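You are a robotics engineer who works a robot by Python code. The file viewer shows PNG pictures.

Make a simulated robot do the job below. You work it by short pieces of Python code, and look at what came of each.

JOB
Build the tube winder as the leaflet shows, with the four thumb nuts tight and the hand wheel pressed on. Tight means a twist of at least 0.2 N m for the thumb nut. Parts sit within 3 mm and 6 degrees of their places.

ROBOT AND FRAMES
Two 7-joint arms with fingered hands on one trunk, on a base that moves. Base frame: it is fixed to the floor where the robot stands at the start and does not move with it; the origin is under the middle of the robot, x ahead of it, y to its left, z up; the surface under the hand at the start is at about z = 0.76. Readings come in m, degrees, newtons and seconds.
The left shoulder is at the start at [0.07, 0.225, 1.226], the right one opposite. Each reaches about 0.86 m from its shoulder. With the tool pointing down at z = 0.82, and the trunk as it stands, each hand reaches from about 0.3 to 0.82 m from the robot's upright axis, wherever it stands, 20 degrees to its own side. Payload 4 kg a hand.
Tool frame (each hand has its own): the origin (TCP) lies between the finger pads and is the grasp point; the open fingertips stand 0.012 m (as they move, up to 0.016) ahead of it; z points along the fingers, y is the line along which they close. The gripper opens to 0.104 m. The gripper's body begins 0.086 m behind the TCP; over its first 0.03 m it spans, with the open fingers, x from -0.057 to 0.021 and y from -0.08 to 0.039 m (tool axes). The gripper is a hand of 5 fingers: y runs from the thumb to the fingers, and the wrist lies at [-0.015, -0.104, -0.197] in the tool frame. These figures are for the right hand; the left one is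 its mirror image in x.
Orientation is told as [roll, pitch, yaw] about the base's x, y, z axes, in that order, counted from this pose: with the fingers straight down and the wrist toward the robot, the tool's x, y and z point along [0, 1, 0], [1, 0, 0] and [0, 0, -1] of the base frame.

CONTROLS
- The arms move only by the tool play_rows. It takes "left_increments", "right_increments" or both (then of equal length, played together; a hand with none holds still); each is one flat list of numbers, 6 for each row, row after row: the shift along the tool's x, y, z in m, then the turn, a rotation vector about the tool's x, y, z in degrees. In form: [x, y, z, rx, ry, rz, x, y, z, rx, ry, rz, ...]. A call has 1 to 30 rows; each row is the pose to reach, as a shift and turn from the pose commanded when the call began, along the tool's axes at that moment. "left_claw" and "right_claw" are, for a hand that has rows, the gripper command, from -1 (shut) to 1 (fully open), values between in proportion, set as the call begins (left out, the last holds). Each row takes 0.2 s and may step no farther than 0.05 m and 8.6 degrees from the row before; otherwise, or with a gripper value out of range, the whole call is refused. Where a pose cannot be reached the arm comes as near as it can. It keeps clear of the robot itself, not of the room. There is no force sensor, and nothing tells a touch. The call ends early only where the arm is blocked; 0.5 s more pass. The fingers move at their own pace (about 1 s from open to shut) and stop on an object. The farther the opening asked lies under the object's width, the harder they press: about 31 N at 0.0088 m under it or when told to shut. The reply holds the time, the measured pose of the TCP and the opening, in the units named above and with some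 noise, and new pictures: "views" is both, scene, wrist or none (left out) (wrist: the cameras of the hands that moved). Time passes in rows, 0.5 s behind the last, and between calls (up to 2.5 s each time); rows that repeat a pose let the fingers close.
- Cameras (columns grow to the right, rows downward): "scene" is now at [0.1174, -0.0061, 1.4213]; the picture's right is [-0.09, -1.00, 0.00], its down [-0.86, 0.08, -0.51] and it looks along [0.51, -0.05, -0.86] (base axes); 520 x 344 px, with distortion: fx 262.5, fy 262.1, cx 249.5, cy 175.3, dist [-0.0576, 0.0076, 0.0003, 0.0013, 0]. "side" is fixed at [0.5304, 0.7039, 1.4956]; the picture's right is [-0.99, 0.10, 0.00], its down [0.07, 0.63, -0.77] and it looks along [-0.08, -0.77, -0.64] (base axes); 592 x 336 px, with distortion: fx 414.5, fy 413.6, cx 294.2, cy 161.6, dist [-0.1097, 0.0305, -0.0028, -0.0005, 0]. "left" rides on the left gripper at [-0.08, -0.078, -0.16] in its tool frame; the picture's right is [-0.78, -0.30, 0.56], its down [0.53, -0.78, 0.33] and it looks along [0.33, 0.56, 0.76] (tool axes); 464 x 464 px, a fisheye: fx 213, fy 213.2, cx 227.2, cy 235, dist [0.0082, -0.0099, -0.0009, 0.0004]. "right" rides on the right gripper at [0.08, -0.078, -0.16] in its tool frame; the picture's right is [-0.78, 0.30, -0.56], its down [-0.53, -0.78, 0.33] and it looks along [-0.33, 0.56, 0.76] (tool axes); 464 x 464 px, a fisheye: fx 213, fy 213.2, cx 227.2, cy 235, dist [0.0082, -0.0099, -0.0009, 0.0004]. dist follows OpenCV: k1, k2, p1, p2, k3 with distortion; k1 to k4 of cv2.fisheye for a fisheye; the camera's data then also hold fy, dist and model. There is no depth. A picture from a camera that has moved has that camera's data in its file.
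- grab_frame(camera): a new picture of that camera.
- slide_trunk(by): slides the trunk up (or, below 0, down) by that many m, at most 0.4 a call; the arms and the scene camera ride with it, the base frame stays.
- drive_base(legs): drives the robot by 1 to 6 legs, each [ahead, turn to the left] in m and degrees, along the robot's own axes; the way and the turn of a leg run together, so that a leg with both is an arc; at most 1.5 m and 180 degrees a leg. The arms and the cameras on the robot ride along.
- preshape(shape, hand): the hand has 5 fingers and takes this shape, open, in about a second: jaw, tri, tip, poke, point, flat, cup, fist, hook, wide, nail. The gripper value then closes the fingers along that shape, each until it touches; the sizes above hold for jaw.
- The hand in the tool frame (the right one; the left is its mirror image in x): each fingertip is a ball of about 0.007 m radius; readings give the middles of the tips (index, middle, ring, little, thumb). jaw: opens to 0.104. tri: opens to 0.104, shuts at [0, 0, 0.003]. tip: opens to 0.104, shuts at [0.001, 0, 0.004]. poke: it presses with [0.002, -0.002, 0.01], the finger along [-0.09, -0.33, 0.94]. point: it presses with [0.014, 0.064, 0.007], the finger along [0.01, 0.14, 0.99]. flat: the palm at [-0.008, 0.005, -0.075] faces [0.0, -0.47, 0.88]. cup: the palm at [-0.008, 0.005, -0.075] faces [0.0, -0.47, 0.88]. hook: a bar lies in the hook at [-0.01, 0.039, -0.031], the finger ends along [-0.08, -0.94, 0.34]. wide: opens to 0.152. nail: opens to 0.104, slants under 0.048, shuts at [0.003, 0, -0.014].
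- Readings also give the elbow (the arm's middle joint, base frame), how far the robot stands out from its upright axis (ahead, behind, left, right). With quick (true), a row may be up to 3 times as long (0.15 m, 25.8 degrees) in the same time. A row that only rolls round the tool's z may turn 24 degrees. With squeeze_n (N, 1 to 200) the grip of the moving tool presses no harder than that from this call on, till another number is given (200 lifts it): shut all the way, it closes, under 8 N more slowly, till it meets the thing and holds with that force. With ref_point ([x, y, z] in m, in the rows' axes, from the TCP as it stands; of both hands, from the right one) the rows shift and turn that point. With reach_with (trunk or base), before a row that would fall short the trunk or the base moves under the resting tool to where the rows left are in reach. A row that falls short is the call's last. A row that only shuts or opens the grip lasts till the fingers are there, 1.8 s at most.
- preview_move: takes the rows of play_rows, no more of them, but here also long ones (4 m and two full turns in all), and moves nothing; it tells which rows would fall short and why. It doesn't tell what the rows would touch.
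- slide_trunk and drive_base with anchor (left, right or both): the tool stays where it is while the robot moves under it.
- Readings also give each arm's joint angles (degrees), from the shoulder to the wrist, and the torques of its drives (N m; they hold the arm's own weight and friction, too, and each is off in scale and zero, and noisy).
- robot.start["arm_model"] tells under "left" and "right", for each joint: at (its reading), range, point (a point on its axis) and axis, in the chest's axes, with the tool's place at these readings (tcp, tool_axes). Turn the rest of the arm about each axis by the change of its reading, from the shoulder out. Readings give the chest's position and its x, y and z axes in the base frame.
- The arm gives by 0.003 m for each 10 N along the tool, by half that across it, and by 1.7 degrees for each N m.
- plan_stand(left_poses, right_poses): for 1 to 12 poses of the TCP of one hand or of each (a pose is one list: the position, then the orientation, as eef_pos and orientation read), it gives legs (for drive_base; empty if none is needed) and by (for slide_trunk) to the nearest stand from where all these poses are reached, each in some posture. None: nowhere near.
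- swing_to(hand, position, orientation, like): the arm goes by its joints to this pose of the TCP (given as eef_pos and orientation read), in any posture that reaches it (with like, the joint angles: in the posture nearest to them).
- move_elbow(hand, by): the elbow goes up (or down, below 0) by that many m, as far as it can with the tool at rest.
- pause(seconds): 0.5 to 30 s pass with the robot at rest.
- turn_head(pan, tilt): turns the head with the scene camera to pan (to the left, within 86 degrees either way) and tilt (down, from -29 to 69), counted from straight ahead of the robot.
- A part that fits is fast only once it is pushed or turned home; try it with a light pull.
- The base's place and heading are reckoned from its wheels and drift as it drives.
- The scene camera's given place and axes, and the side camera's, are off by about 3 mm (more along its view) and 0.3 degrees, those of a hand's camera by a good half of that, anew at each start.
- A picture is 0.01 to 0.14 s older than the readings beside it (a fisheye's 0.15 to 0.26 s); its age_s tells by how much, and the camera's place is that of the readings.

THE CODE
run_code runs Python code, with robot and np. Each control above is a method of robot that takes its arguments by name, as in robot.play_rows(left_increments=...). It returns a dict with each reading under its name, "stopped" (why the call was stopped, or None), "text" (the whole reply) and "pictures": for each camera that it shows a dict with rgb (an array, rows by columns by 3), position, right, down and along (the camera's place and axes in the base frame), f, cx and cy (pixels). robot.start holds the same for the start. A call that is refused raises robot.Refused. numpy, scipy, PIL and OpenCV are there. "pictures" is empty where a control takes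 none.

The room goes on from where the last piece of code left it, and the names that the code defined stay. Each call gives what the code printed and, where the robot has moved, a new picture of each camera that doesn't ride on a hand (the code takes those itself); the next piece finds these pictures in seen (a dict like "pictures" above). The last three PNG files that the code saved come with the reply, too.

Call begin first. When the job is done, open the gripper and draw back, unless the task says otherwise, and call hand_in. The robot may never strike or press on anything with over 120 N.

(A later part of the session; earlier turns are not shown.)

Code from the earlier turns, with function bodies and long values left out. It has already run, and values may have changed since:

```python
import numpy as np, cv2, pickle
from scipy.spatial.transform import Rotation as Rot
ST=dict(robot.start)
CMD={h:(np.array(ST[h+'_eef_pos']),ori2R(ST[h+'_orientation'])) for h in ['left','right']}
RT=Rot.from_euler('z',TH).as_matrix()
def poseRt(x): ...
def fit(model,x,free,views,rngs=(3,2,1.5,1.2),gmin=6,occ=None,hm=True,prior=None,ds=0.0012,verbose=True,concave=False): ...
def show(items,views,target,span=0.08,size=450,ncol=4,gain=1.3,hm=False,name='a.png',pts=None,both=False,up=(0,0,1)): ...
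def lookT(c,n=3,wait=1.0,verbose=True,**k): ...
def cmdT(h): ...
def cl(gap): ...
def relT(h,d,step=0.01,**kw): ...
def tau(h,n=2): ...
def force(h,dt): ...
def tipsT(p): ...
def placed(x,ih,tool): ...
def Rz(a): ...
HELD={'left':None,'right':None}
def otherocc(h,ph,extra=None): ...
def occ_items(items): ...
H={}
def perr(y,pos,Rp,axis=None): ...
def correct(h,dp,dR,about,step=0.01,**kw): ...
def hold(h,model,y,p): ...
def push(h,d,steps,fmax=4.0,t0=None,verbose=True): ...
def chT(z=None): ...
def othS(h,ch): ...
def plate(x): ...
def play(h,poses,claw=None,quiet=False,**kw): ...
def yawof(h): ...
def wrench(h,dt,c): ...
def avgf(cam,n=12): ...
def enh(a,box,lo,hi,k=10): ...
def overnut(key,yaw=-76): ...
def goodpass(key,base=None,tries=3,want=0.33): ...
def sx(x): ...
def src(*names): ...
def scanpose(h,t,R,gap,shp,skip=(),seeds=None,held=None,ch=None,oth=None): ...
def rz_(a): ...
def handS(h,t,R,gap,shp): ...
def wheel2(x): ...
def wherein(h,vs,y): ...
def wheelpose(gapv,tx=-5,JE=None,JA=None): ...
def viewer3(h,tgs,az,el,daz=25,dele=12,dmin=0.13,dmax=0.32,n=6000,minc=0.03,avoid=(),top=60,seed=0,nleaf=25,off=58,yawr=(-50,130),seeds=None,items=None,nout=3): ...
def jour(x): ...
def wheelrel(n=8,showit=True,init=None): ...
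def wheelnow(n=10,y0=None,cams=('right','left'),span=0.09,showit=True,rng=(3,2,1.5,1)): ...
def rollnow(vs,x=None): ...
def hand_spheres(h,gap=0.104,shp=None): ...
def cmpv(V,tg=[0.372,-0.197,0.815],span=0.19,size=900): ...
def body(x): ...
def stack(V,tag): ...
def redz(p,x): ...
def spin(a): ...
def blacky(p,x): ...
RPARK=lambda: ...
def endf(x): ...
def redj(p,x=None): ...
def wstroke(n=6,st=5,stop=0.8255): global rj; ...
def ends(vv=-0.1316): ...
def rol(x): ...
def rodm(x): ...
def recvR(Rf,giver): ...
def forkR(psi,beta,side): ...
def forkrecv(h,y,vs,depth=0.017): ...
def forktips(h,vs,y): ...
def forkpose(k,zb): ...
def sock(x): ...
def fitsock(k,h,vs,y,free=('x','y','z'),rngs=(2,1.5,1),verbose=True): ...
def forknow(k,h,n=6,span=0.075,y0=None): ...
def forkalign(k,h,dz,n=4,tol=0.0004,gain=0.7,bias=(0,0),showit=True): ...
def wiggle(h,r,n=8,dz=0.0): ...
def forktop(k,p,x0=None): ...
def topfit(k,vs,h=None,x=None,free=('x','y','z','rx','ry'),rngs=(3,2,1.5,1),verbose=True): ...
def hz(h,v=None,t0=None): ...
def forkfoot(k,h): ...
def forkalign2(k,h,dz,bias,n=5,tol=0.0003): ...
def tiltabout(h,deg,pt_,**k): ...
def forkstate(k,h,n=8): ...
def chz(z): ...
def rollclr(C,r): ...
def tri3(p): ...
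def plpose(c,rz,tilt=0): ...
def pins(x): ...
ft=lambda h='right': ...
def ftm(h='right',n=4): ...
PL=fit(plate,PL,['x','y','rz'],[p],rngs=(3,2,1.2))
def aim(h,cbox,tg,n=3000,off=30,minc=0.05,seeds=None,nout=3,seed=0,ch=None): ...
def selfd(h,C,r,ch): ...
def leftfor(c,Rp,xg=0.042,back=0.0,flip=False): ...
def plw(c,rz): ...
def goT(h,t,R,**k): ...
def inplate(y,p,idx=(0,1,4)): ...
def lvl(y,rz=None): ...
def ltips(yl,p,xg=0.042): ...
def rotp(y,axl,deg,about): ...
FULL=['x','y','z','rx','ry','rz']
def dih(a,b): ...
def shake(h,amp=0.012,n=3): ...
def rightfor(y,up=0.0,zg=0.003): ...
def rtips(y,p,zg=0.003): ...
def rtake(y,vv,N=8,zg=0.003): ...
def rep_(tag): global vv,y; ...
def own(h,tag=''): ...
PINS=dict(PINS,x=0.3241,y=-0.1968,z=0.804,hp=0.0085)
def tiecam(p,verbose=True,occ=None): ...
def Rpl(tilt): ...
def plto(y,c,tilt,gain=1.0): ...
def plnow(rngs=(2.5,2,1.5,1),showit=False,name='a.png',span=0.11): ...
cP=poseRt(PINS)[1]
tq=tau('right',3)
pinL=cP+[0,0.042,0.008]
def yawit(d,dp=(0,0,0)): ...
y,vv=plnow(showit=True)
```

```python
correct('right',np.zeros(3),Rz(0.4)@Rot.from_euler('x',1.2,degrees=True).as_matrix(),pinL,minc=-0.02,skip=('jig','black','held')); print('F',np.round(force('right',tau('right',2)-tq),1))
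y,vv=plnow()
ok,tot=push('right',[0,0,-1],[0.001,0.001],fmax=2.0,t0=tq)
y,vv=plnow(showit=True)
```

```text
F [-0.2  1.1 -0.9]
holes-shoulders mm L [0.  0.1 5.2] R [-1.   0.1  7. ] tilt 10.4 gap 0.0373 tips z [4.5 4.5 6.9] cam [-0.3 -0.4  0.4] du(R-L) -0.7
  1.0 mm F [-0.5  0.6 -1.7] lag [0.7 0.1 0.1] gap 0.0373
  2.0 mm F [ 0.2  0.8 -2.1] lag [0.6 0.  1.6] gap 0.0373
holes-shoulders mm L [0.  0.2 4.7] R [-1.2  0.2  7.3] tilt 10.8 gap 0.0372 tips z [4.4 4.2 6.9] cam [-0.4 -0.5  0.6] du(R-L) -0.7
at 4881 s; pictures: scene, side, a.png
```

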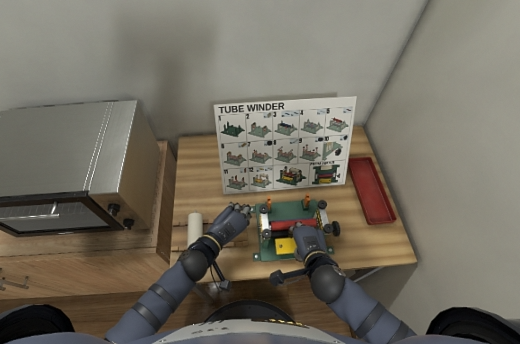

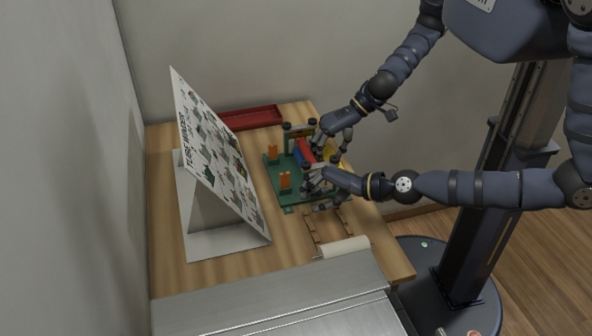

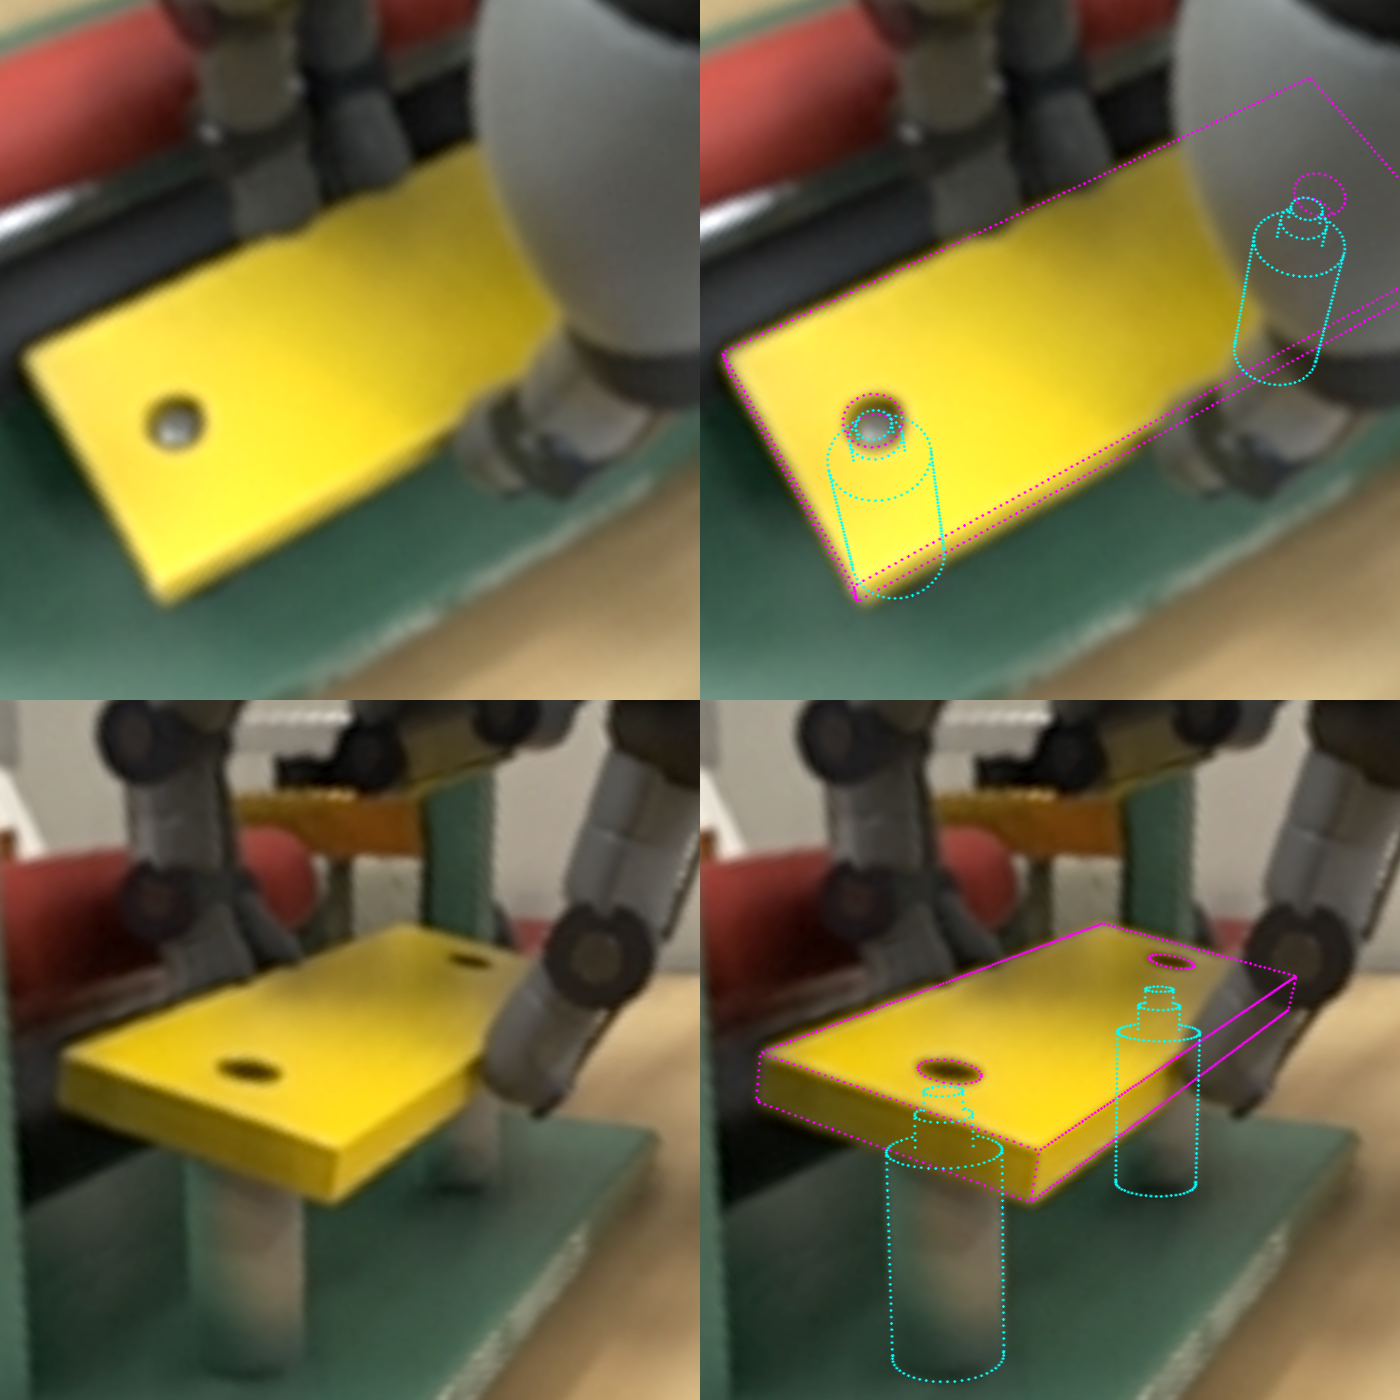

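```python
yawit(0.7); y,vv=plnow()
correct('right',np.array([0,0,0.0]),Rot.from_euler('x',0.8,degrees=True).as_matrix()@Rot.from_euler('y',1.0,degrees=True).as_matrix(),pinL+[0,0,-0.002],minc=-0.02,skip=('jig','black','held')); print('F',np.round(force('right',tau('right',2)-tq),1))
y,vv=plnow(showit=True)
```

```text
F [-0.   1.3 -3.5]
holes-shoulders mm L [0.2 0.1 3.9] R [-1.1  0.1  7.6] tilt 9.8 gap 0.0354 tips z [5.  3.8 6.3] cam [-0.4 -0.4  0.8] du(R-L) -0.9
F [-0.4  1.7 -3.7]
holes-shoulders mm L [0.2 0.  3.9] R [-1.4  0.1  8.1] tilt 9.3 gap 0.0357 tips z [5.1 3.6 6.5] cam [-0.4 -0.4  0.8] du(R-L) -0.8
at 4889 s; pictures: scene, side, a.png
```

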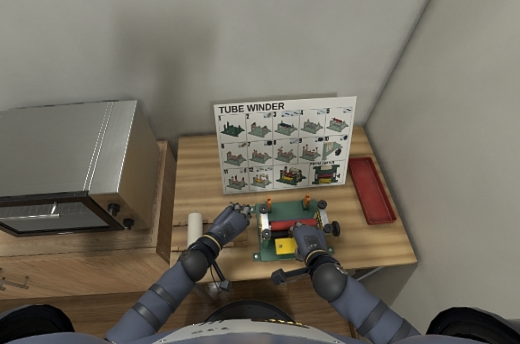

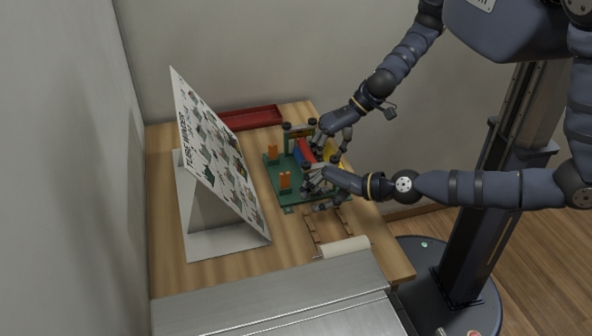

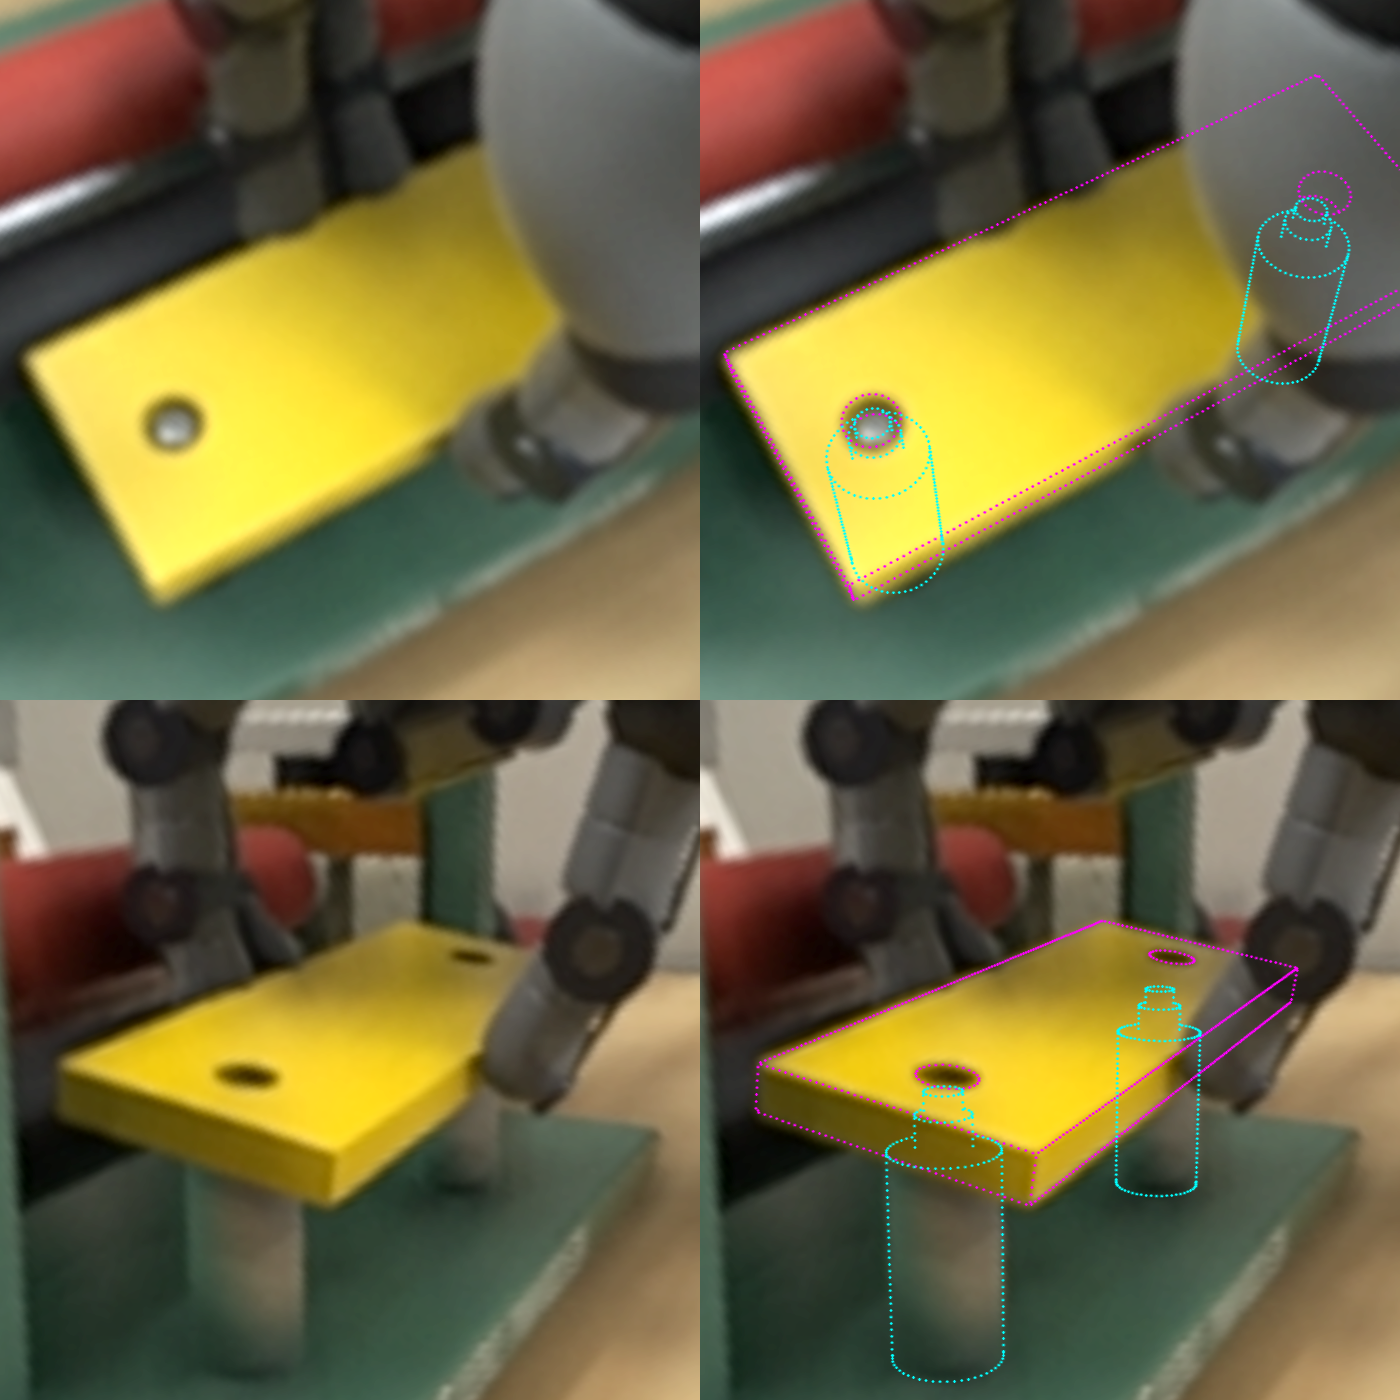

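```python
SK=dict(minc=-0.02,skip=('jig','black','held'))
relT('right',[0,-0.0004,0.002],quiet=True,**SK); print('F',np.round(force('right',tau('right',2)-tq),1)); y,vv=plnow()
def offs(y):
    R,t=poseRt(y); Hs=np.array([[0.042,0,0],[-0.042,0,0]])@R.T+t; Ps=np.array([[0,0.042,0],[0,-0.042,0]])@poseRt(PINS)[0].T+poseRt(PINS)[1]; return Hs-Ps
for i in range(3):
    E=offs(y); e=E[1,0]-E[0,0]
    if abs(e)<0.0005: break
    yawit(float(np.clip(-np.degrees(e/0.084)*0.8,-0.8,0.8))); y,vv=plnow(showit=True)
```

```text
F [ 0.3  0.6 -1.4]
holes-shoulders mm L [0.1 0.1 4.1] R [-2.8  0.2  8.9] tilt 9.6 gap 0.0371 tips z [4.4 2.9 6.6] cam [-0.4 -0.5  0.9] du(R-L) -0.9
F [ 1.6  0.6 -0.7]
holes-shoulders mm L [ 0.1 -0.1  4.2] R [-2.   0.   8.7] tilt 10.0 gap 0.037 tips z [4.6 3.1 6.9] cam [-0.4 -0.5  0.6] du(R-L) -0.7
F [ 2.7  0.8 -1.7]
holes-shoulders mm L [-0.  -0.2  4.3] R [-1.7 -0.   8.3] tilt 9.4 gap 0.0354 tips z [4.8 3.5 6.1] cam [-0.6 -0.4  0.5] du(R-L) -0.6
F [ 3.5  0.8 -2.7]
holes-shoulders mm L [ 0.  -0.2  4.2] R [-1.  -0.2  7.3] tilt 9.2 gap 0.0359 tips z [5.4 4.6 6.3] cam [-0.6 -0.4  0.4] du(R-L) -0.6
at 4911 s; pictures: scene, side, a.png
```

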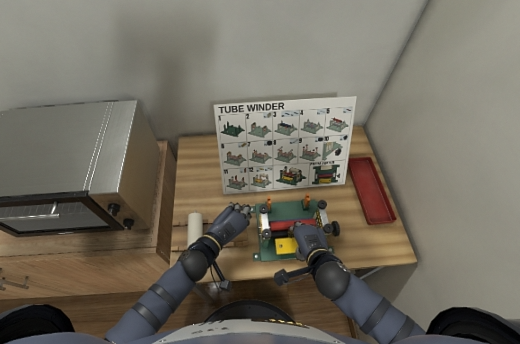

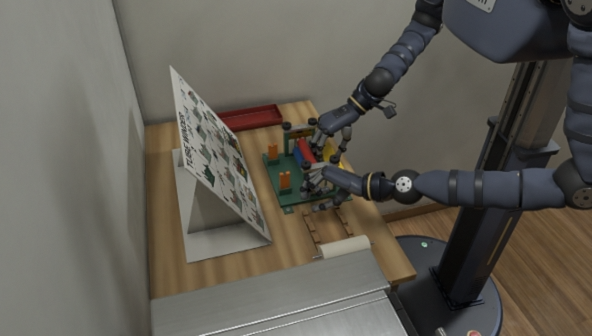

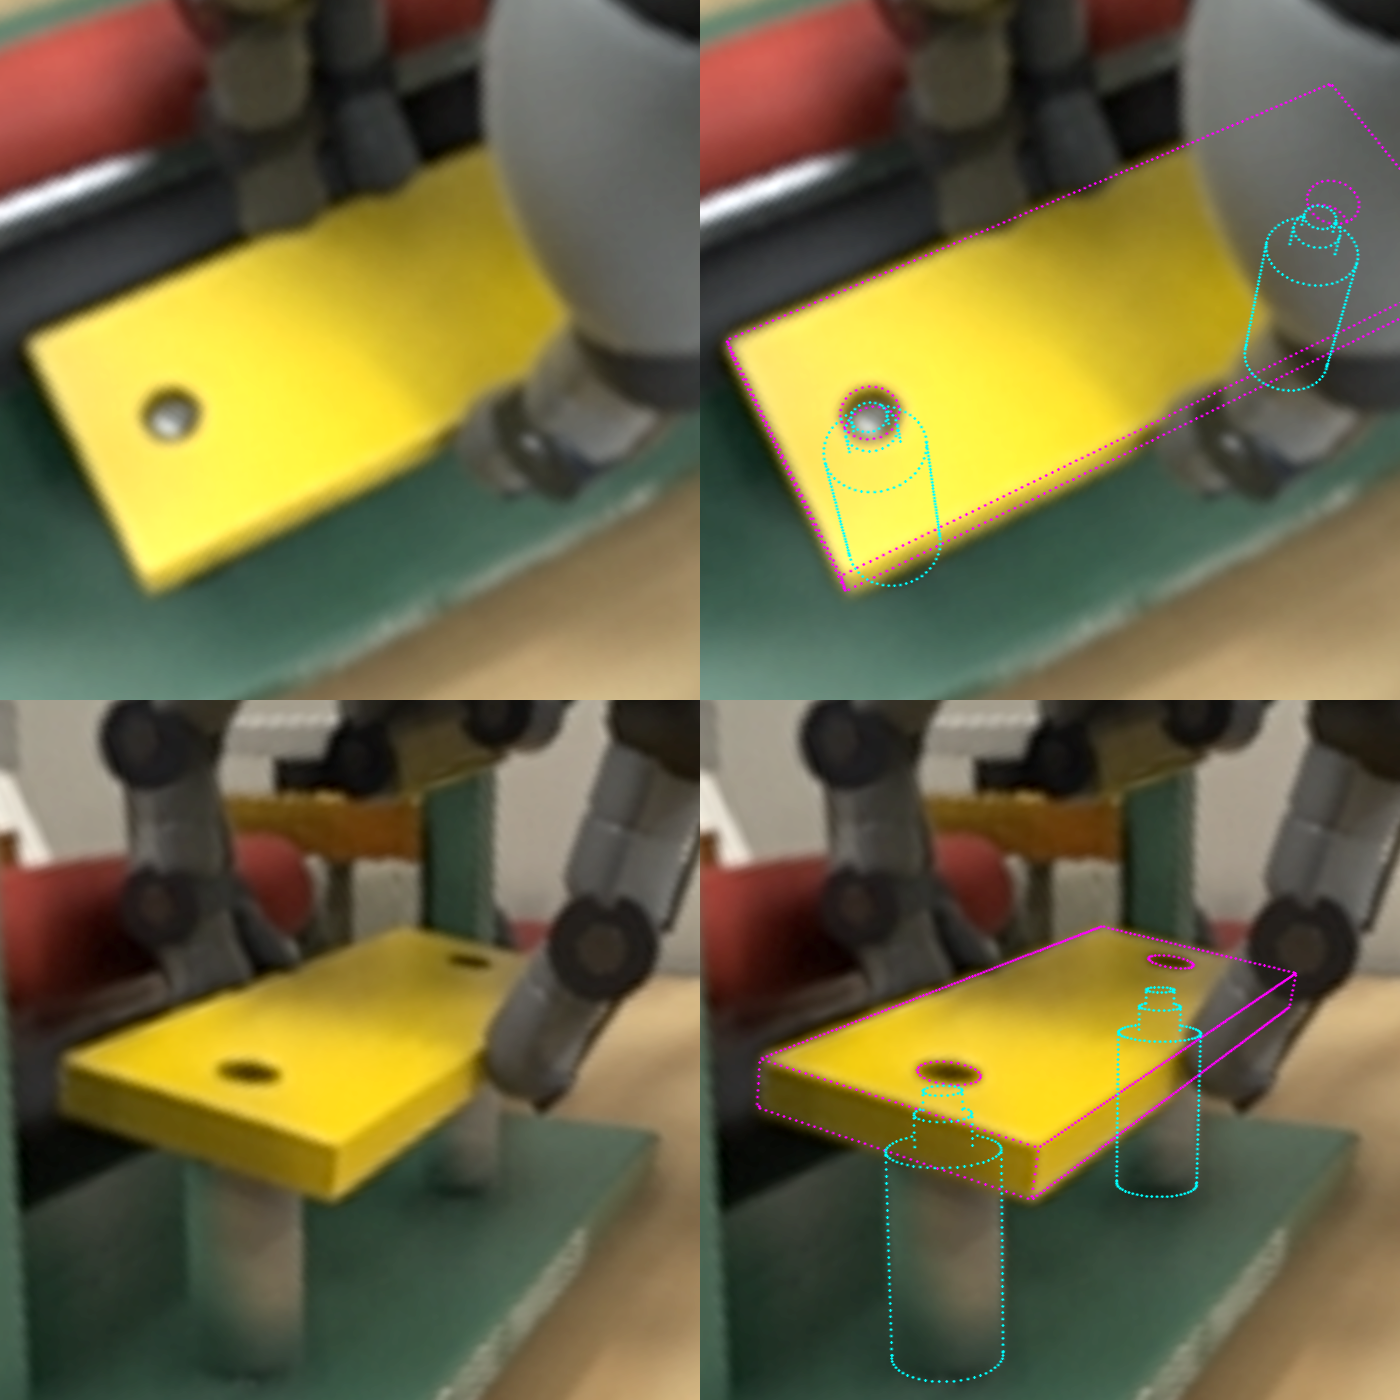

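```python
t,R=CMD['right']; play('right',[(t+RT@[-0.001,0,0.001],R)]*3,claw=cl(0.0445),quiet=True)
print('F',np.round(force('right',tau('right',2)-tq),1),ST['right_finger_gap'],ft())
H['right']=None; HELD['right']=None
def plfree(y0,showit=True,rngs=(5,4,3,2,1.5,1)):
    pr=lookT('right',verbose=False); pl=lookT('left',3,0,verbose=False); pl=dict(pl,position=np.asarray(pl['position'])+[-0.0004,-0.0004,0.0005]); oc=otherocc('right',pr)
    y=fit(plate,y0,FULL,[pr,pl],rngs=rngs,occ=oc,prior={'x':0.002,'y':0.002,'z':0.004,'rx':4,'ry':8,'rz':2}); R,t=poseRt(y)
    print('holes-shoulders',np.round(offs(y)*1000,1).tolist(),'tilt',round(float(np.degrees(np.arcsin(-R[0,2]))),1))
    if showit: show([(plate,y),(pins,PINS)],[pr,pl],[0.322,-0.185,0.808],0.12,700,2,gain=1.3,both=True)
    return y,[pr,pl]
yS=dict(PL,x=cP[0],y=cP[1],z=cP[2],rx=0.,ry=0.,rz=90+PINS['rz'],h=0.007)
y,vv=plfree(dict(yS,z=cP[2]+0.002,ry=-3.))
```

```text
F [ 6.3  1.4 -1.7] 0.0434 [[8.1, 28.6, 4.4], [-8.8, 27.8, 2.9], [0.3, -30.8, 2.1]]
fit n 579 med 0.17 x=321.89(0.13) y=-196.58(0.09) z=809.57(0.08) rx=-12.40(0.20) ry=-5.94(0.23) rz=87.04(0.17)
holes-shoulders [[0.1, 0.1, 2.8], [-4.6, 0.4, 8.4]] tilt 11.6
at 4920 s; pictures: scene, side, a.png
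```

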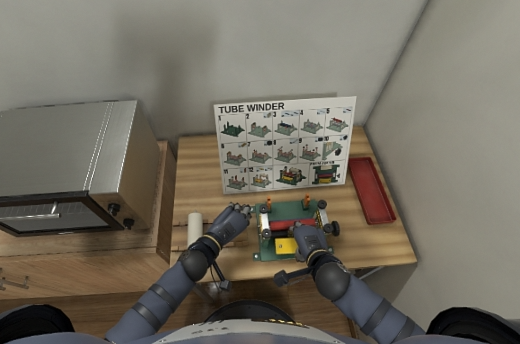

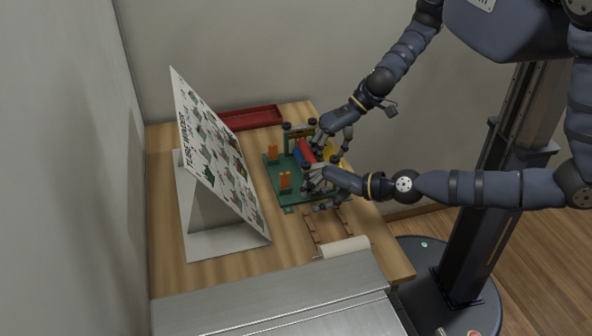

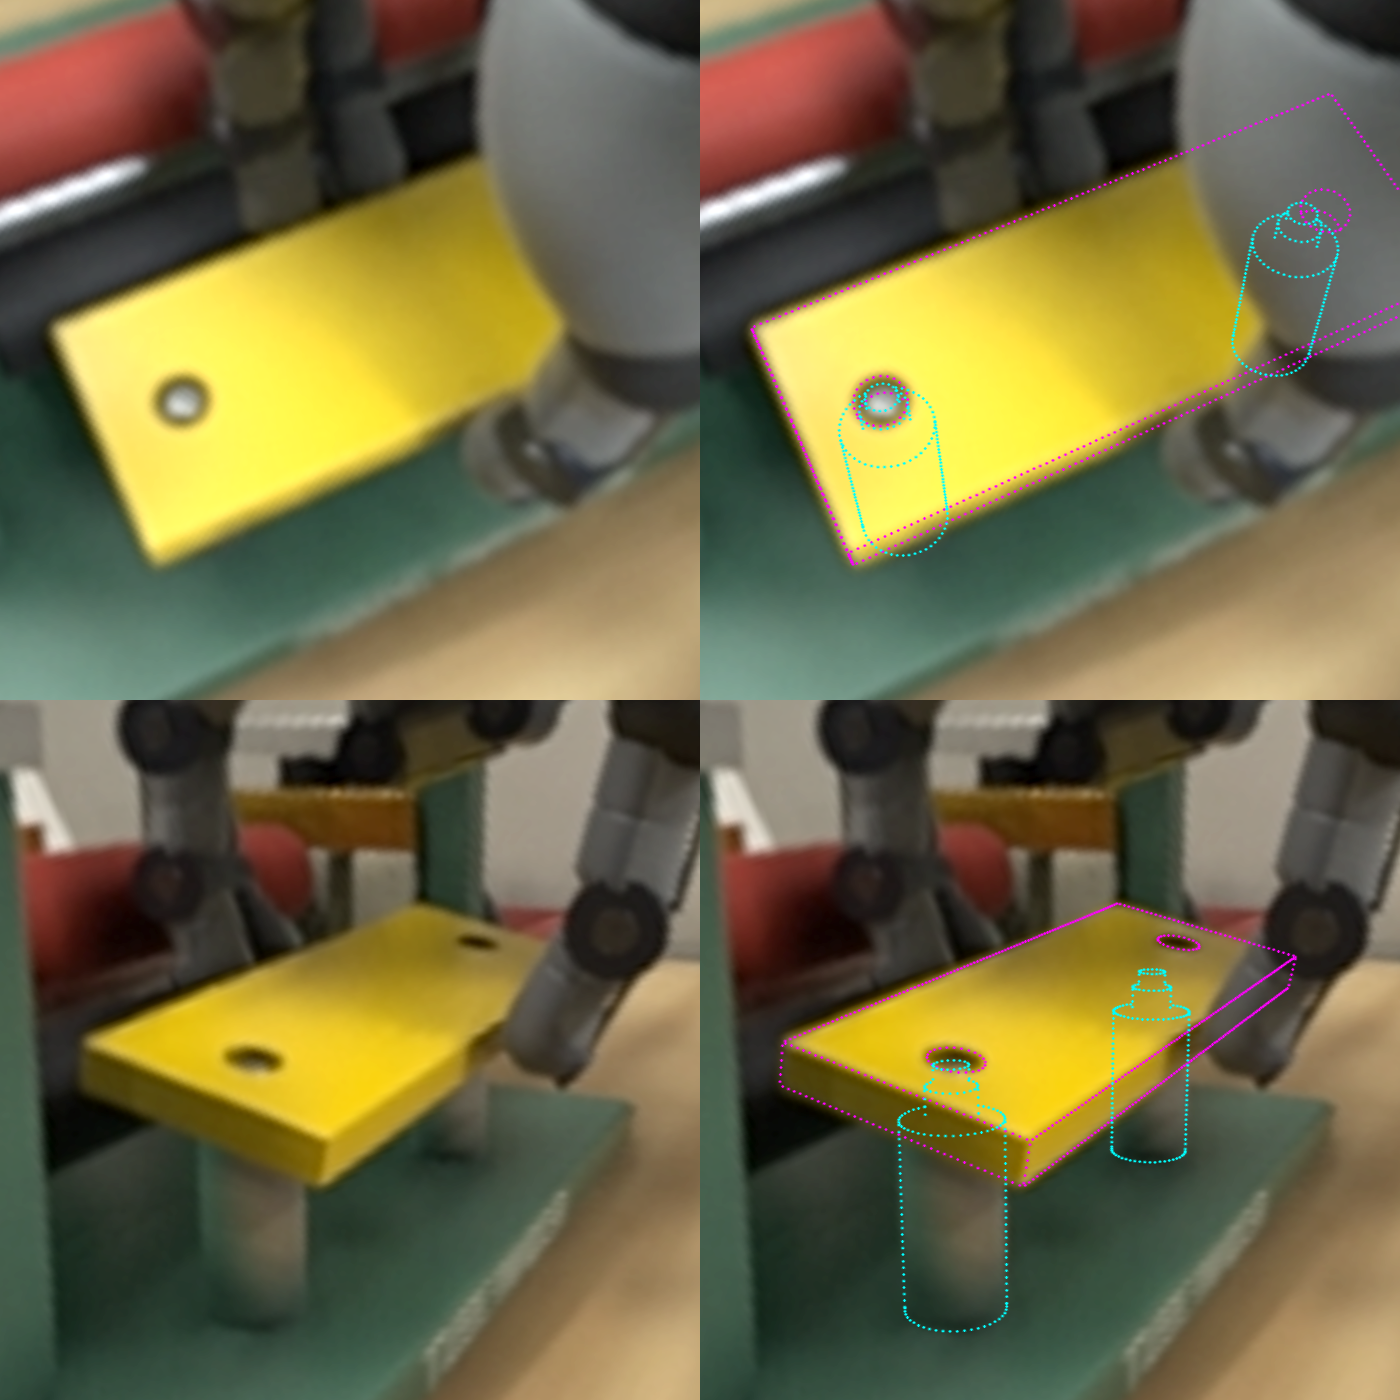

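```python
for d in ([-0.001,0,0.0005],[-0.0003,0,0.002],[0,0,0.003],[0,0,0.004]):
    relT('right',d,quiet=True,**SK); print('F',np.round(force('right',tau('right',1)-tq),1),ft())
y,vv=plfree(y,rngs=(3,2,1.5,1))
```

```text
F [ 6.6  1.1 -1.4] [[8.1, 28.6, 4.4], [-7.5, 28.0, 3.4], [0.3, -30.8, 2.1]]
F [ 5.2  1.  -1.6] [[8.1, 28.6, 4.4], [-7.9, 29.3, 3.8], [0.3, -30.8, 2.1]]
F [ 0.8  0.6 -2.1] [[9.1, 30.1, 4.4], [-7.2, 29.7, 3.2], [0.3, -30.8, 2.1]]
F [-0.1  0.2  0.1] [[7.6, 29.3, 4.2], [-9.1, 29.3, 2.4], [0.3, -30.8, 2.1]]
fit n 552 med 0.19 x=321.98(0.13) y=-196.64(0.11) z=809.53(0.08) rx=-12.11(0.19) ry=-5.56(0.22) rz=87.02(0.17)
holes-shoulders [[0.3, 0.0, 2.7], [-4.5, 0.3, 8.4]] tilt 11.2
at 4929 s; pictures: scene, side, a.png
```

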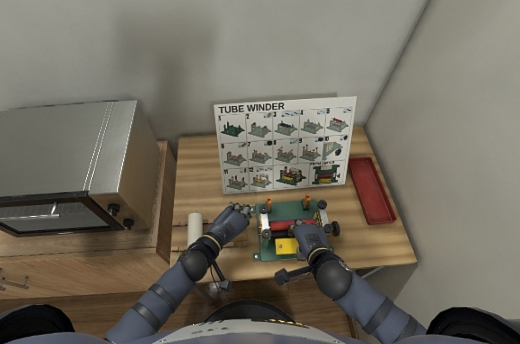

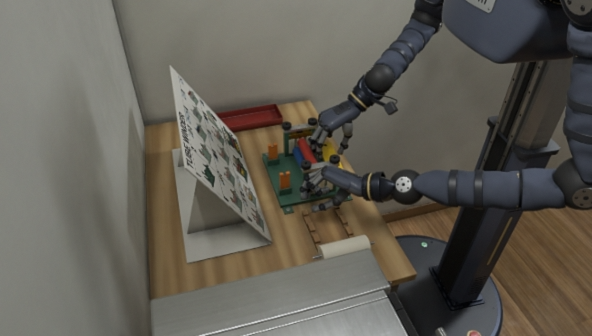

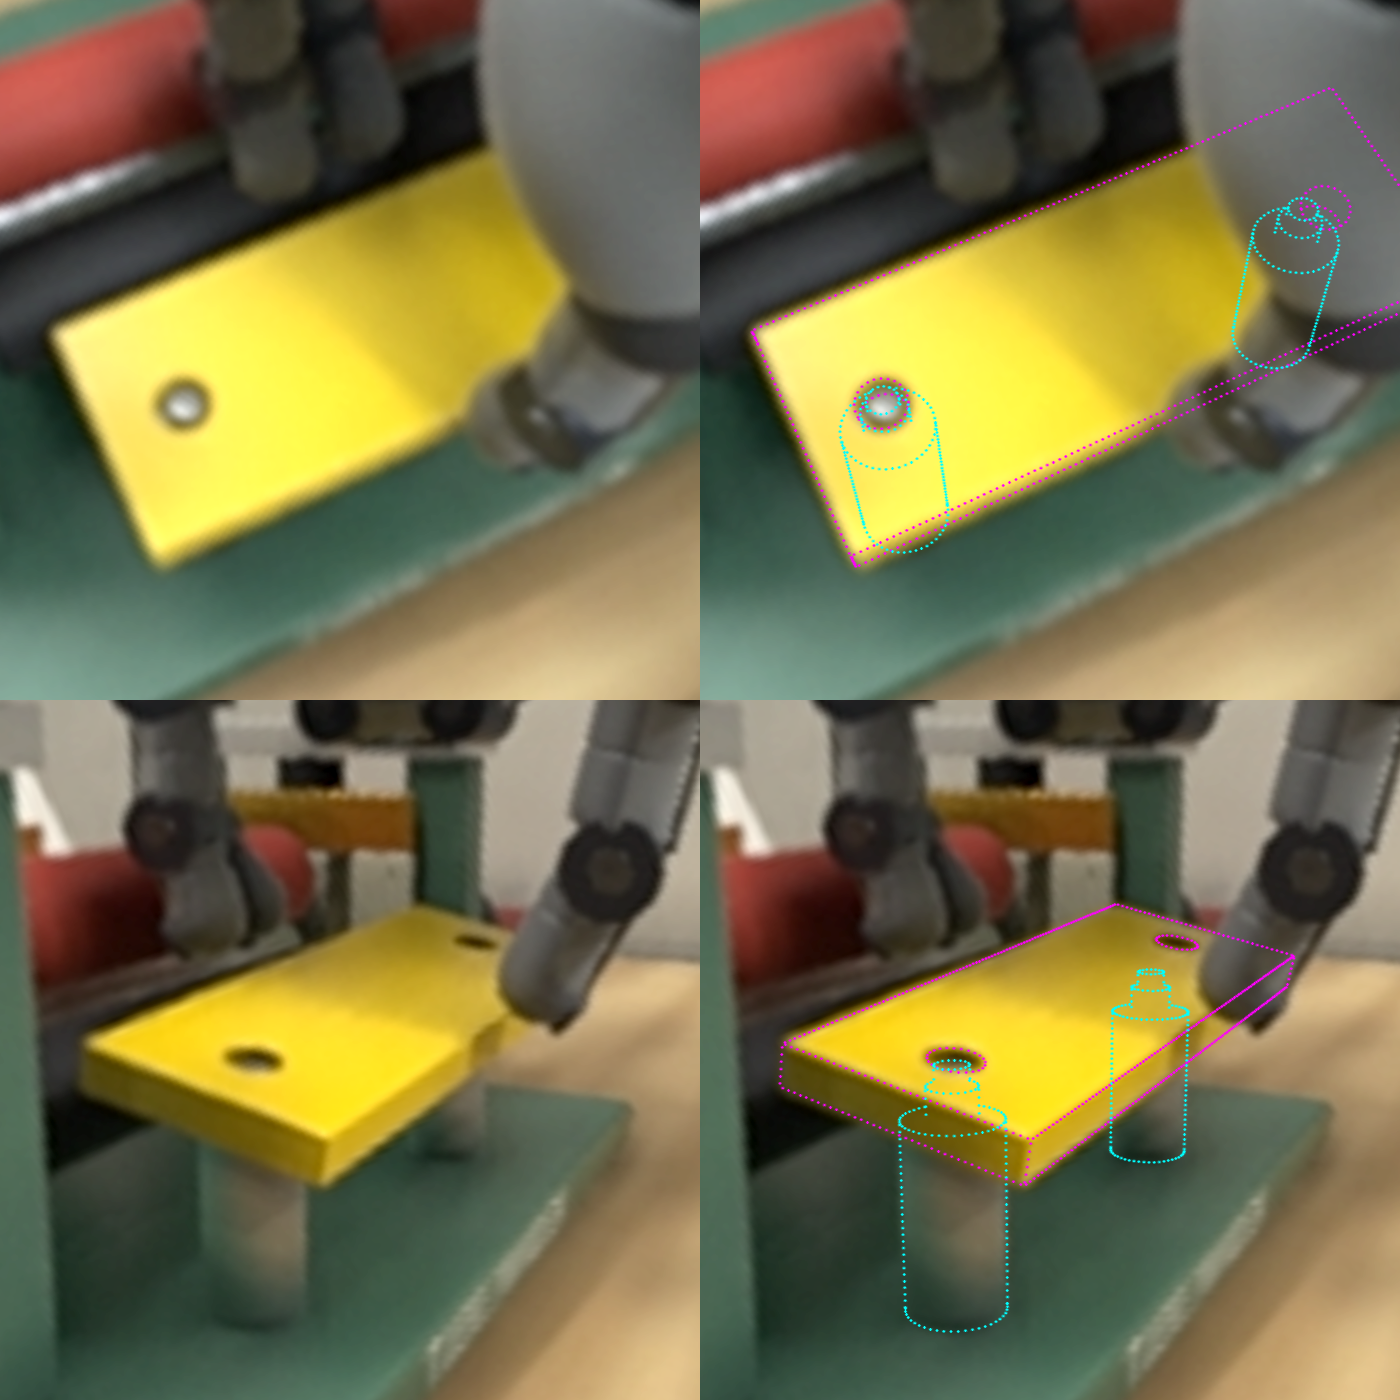

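```python
pr=vv[0]; T=tipsT(pr); th=T[4]; print(np.round(T[[0,1,4]]*1000,1))
R,t=poseRt(y); tgt=t+R@[-0.012,0.021+0.007+0.004,0.0035]; print('thumb target',np.round(tgt*1000,1))
dR=Rot.from_euler('y',-14,degrees=True).as_matrix()
t0_,R0_=cmdT('right'); t2=tgt+dR@(t0_-th); R2=dR@R0_
print(scanpose('right',t2,R2,0.044,'tri',skip=('black',),seeds=[ST['right_joint angles']],oth=othS('right',chT())))
S=hand_spheres('right',0.044,'tri'); print(rollclr(S[:,:3]@R2.T+t2,S[:,3]))
correct('right',np.array([-0.004,0,0.002]),dR,th,step=0.005,astep=3,minc=0.003,skip=('black',))
correct('right',tgt-(th+[-0.004,0,0.002]),np.eye(3),th,step=0.004,minc=0.003,skip=('black',))
y,vv=plfree(y,rngs=(3,2,1.5,1)); print(inplate(y,vv[0]).tolist())
```

```text
[[ 350.7 -186.   828.9]
 [ 351.3 -202.7  830.2]
 [ 291.3 -196.2  822.1]]
thumb target [ 289.3 -207.1  807.4]
(np.float64(0.021954174741199317), array([-29.2127,  23.4551, -28.7911, 109.0329, -52.258 , -27.1187,  68.5822]), {'table': 39, 'jig': 12}, 35)
(np.float64(13.1), np.float64(11.7))
fit n 617 med 0.21 x=321.71(0.15) y=-196.60(0.11) z=809.45(0.08) rx=-12.24(0.18) ry=-5.76(0.20) rz=86.75(0.18)
holes-shoulders [[0.2, 0.0, 2.6], [-5.0, 0.4, 8.3]] tilt 11.4
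[[0.0, -27.3, 13.9], [-16.7, -28.6, 13.9], [-12.0, 31.1, 3.7]]
at 4934 s; pictures: scene, side, a.png
```

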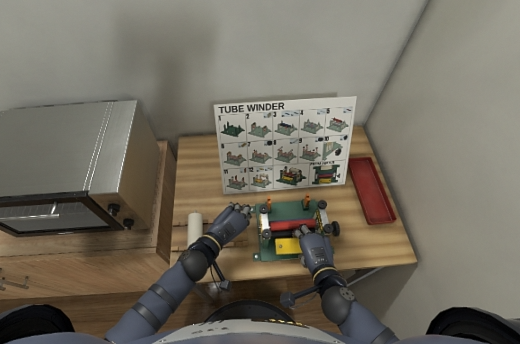

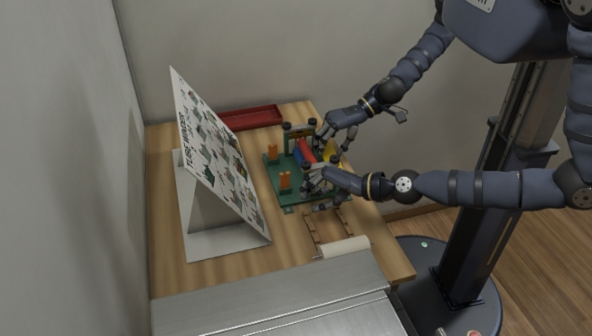

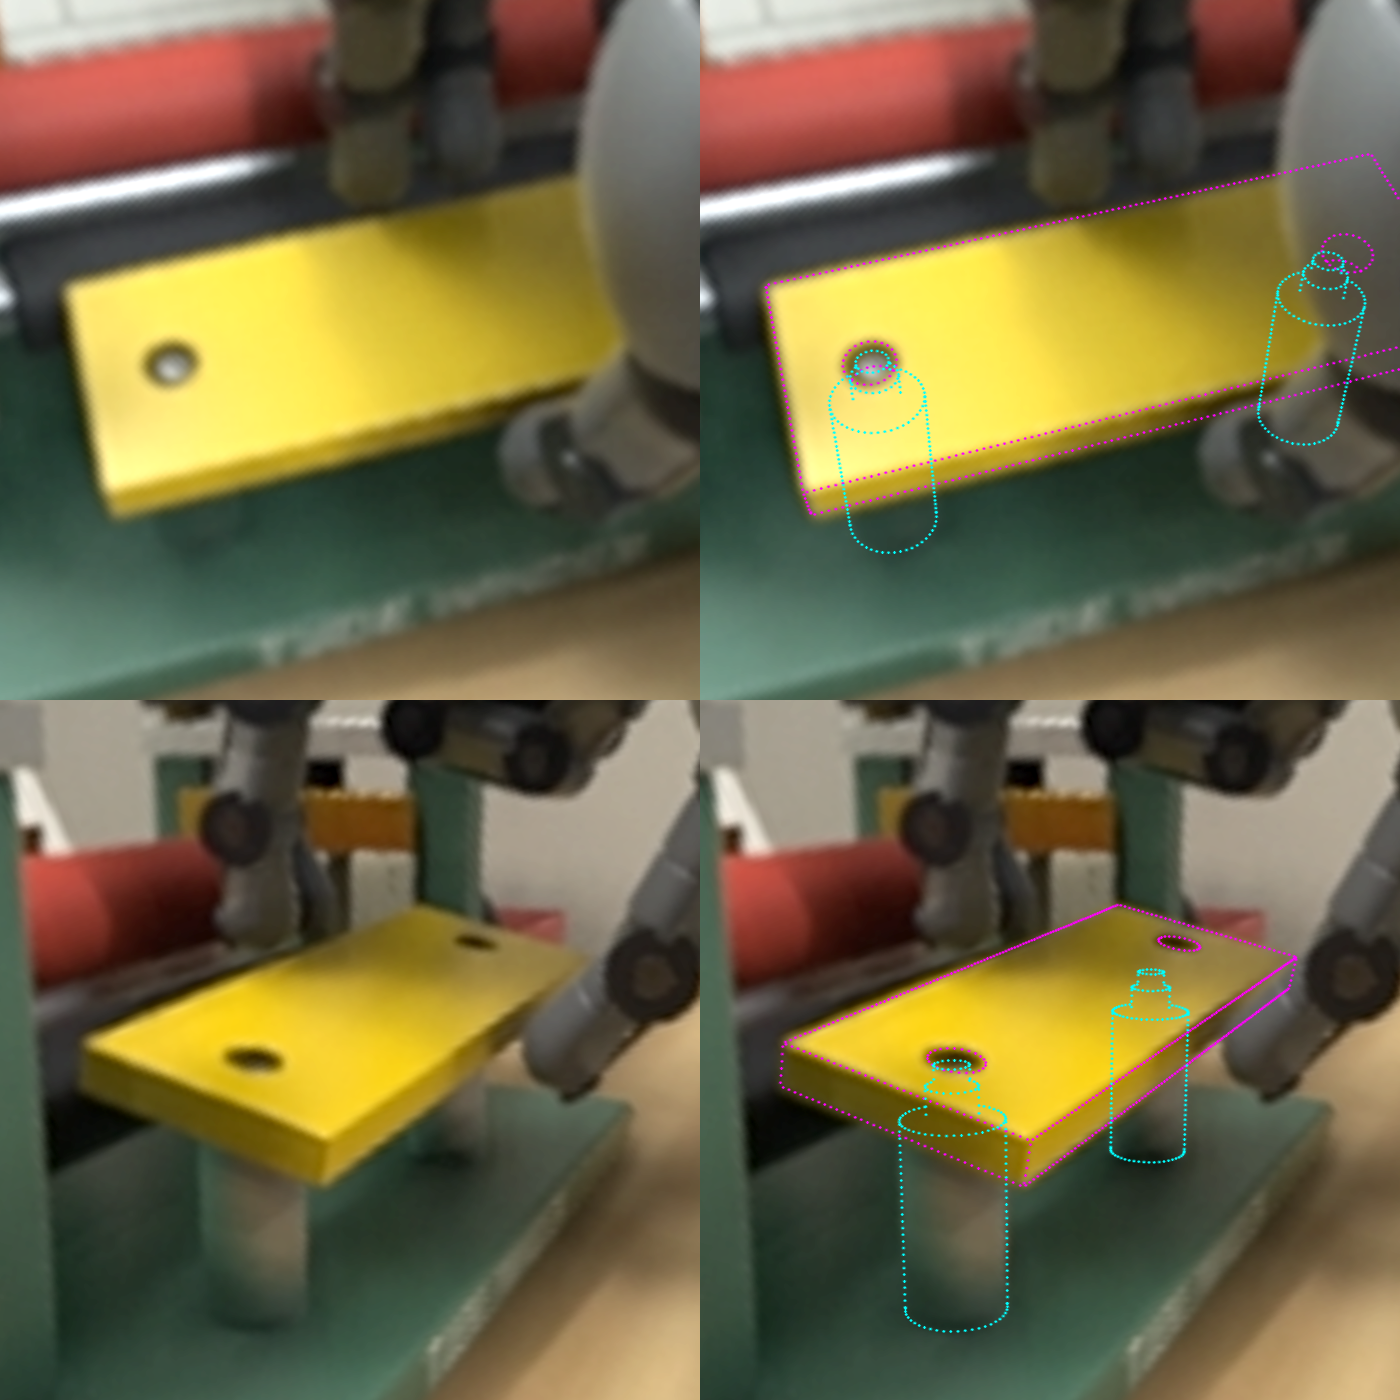

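```python
tq=tau('right',2)
relT('right',[0.0025,0,0],quiet=True,minc=0.002,skip=('black',))
for i in range(6):
    relT('right',[0.001,0,0],quiet=True,minc=0.002,skip=('black',)); f=force('right',tau('right',1)-tq)
    y,vv=plfree(y,rngs=(5,4,3,2,1.5,1),showit=True); E=offs(y); print('   F',np.round(f,1),inplate(y,vv[0])[2])
    if E[1,0]>-0.0008 or E[1,2]<0.005 or f[0]>3: break
```

```text
fit n 604 med 0.17 x=322.68(0.14) y=-196.51(0.12) z=809.49(0.08) rx=-11.75(0.18) ry=-5.34(0.20) rz=87.89(0.18)
holes-shoulders [[0.3, 0.2, 2.6], [-3.2, 0.4, 8.4]] tilt 10.9
   F [ 1.1  0.2 -0.3] [-12.2  28.4   3. ]
fit n 637 med 0.17 x=324.17(0.16) y=-196.78(0.09) z=805.34(0.09) rx=-0.83(0.15) ry=-0.39(0.17) rz=90.05(0.20)
holes-shoulders [[0.2, 0.0, 1.1], [-0.1, 0.0, 1.5]] tilt 0.8
   F [-0.3  0.2  0. ] [-11.3  29.2   2.7]
at 4939 s; pictures: scene, side, a.png
```

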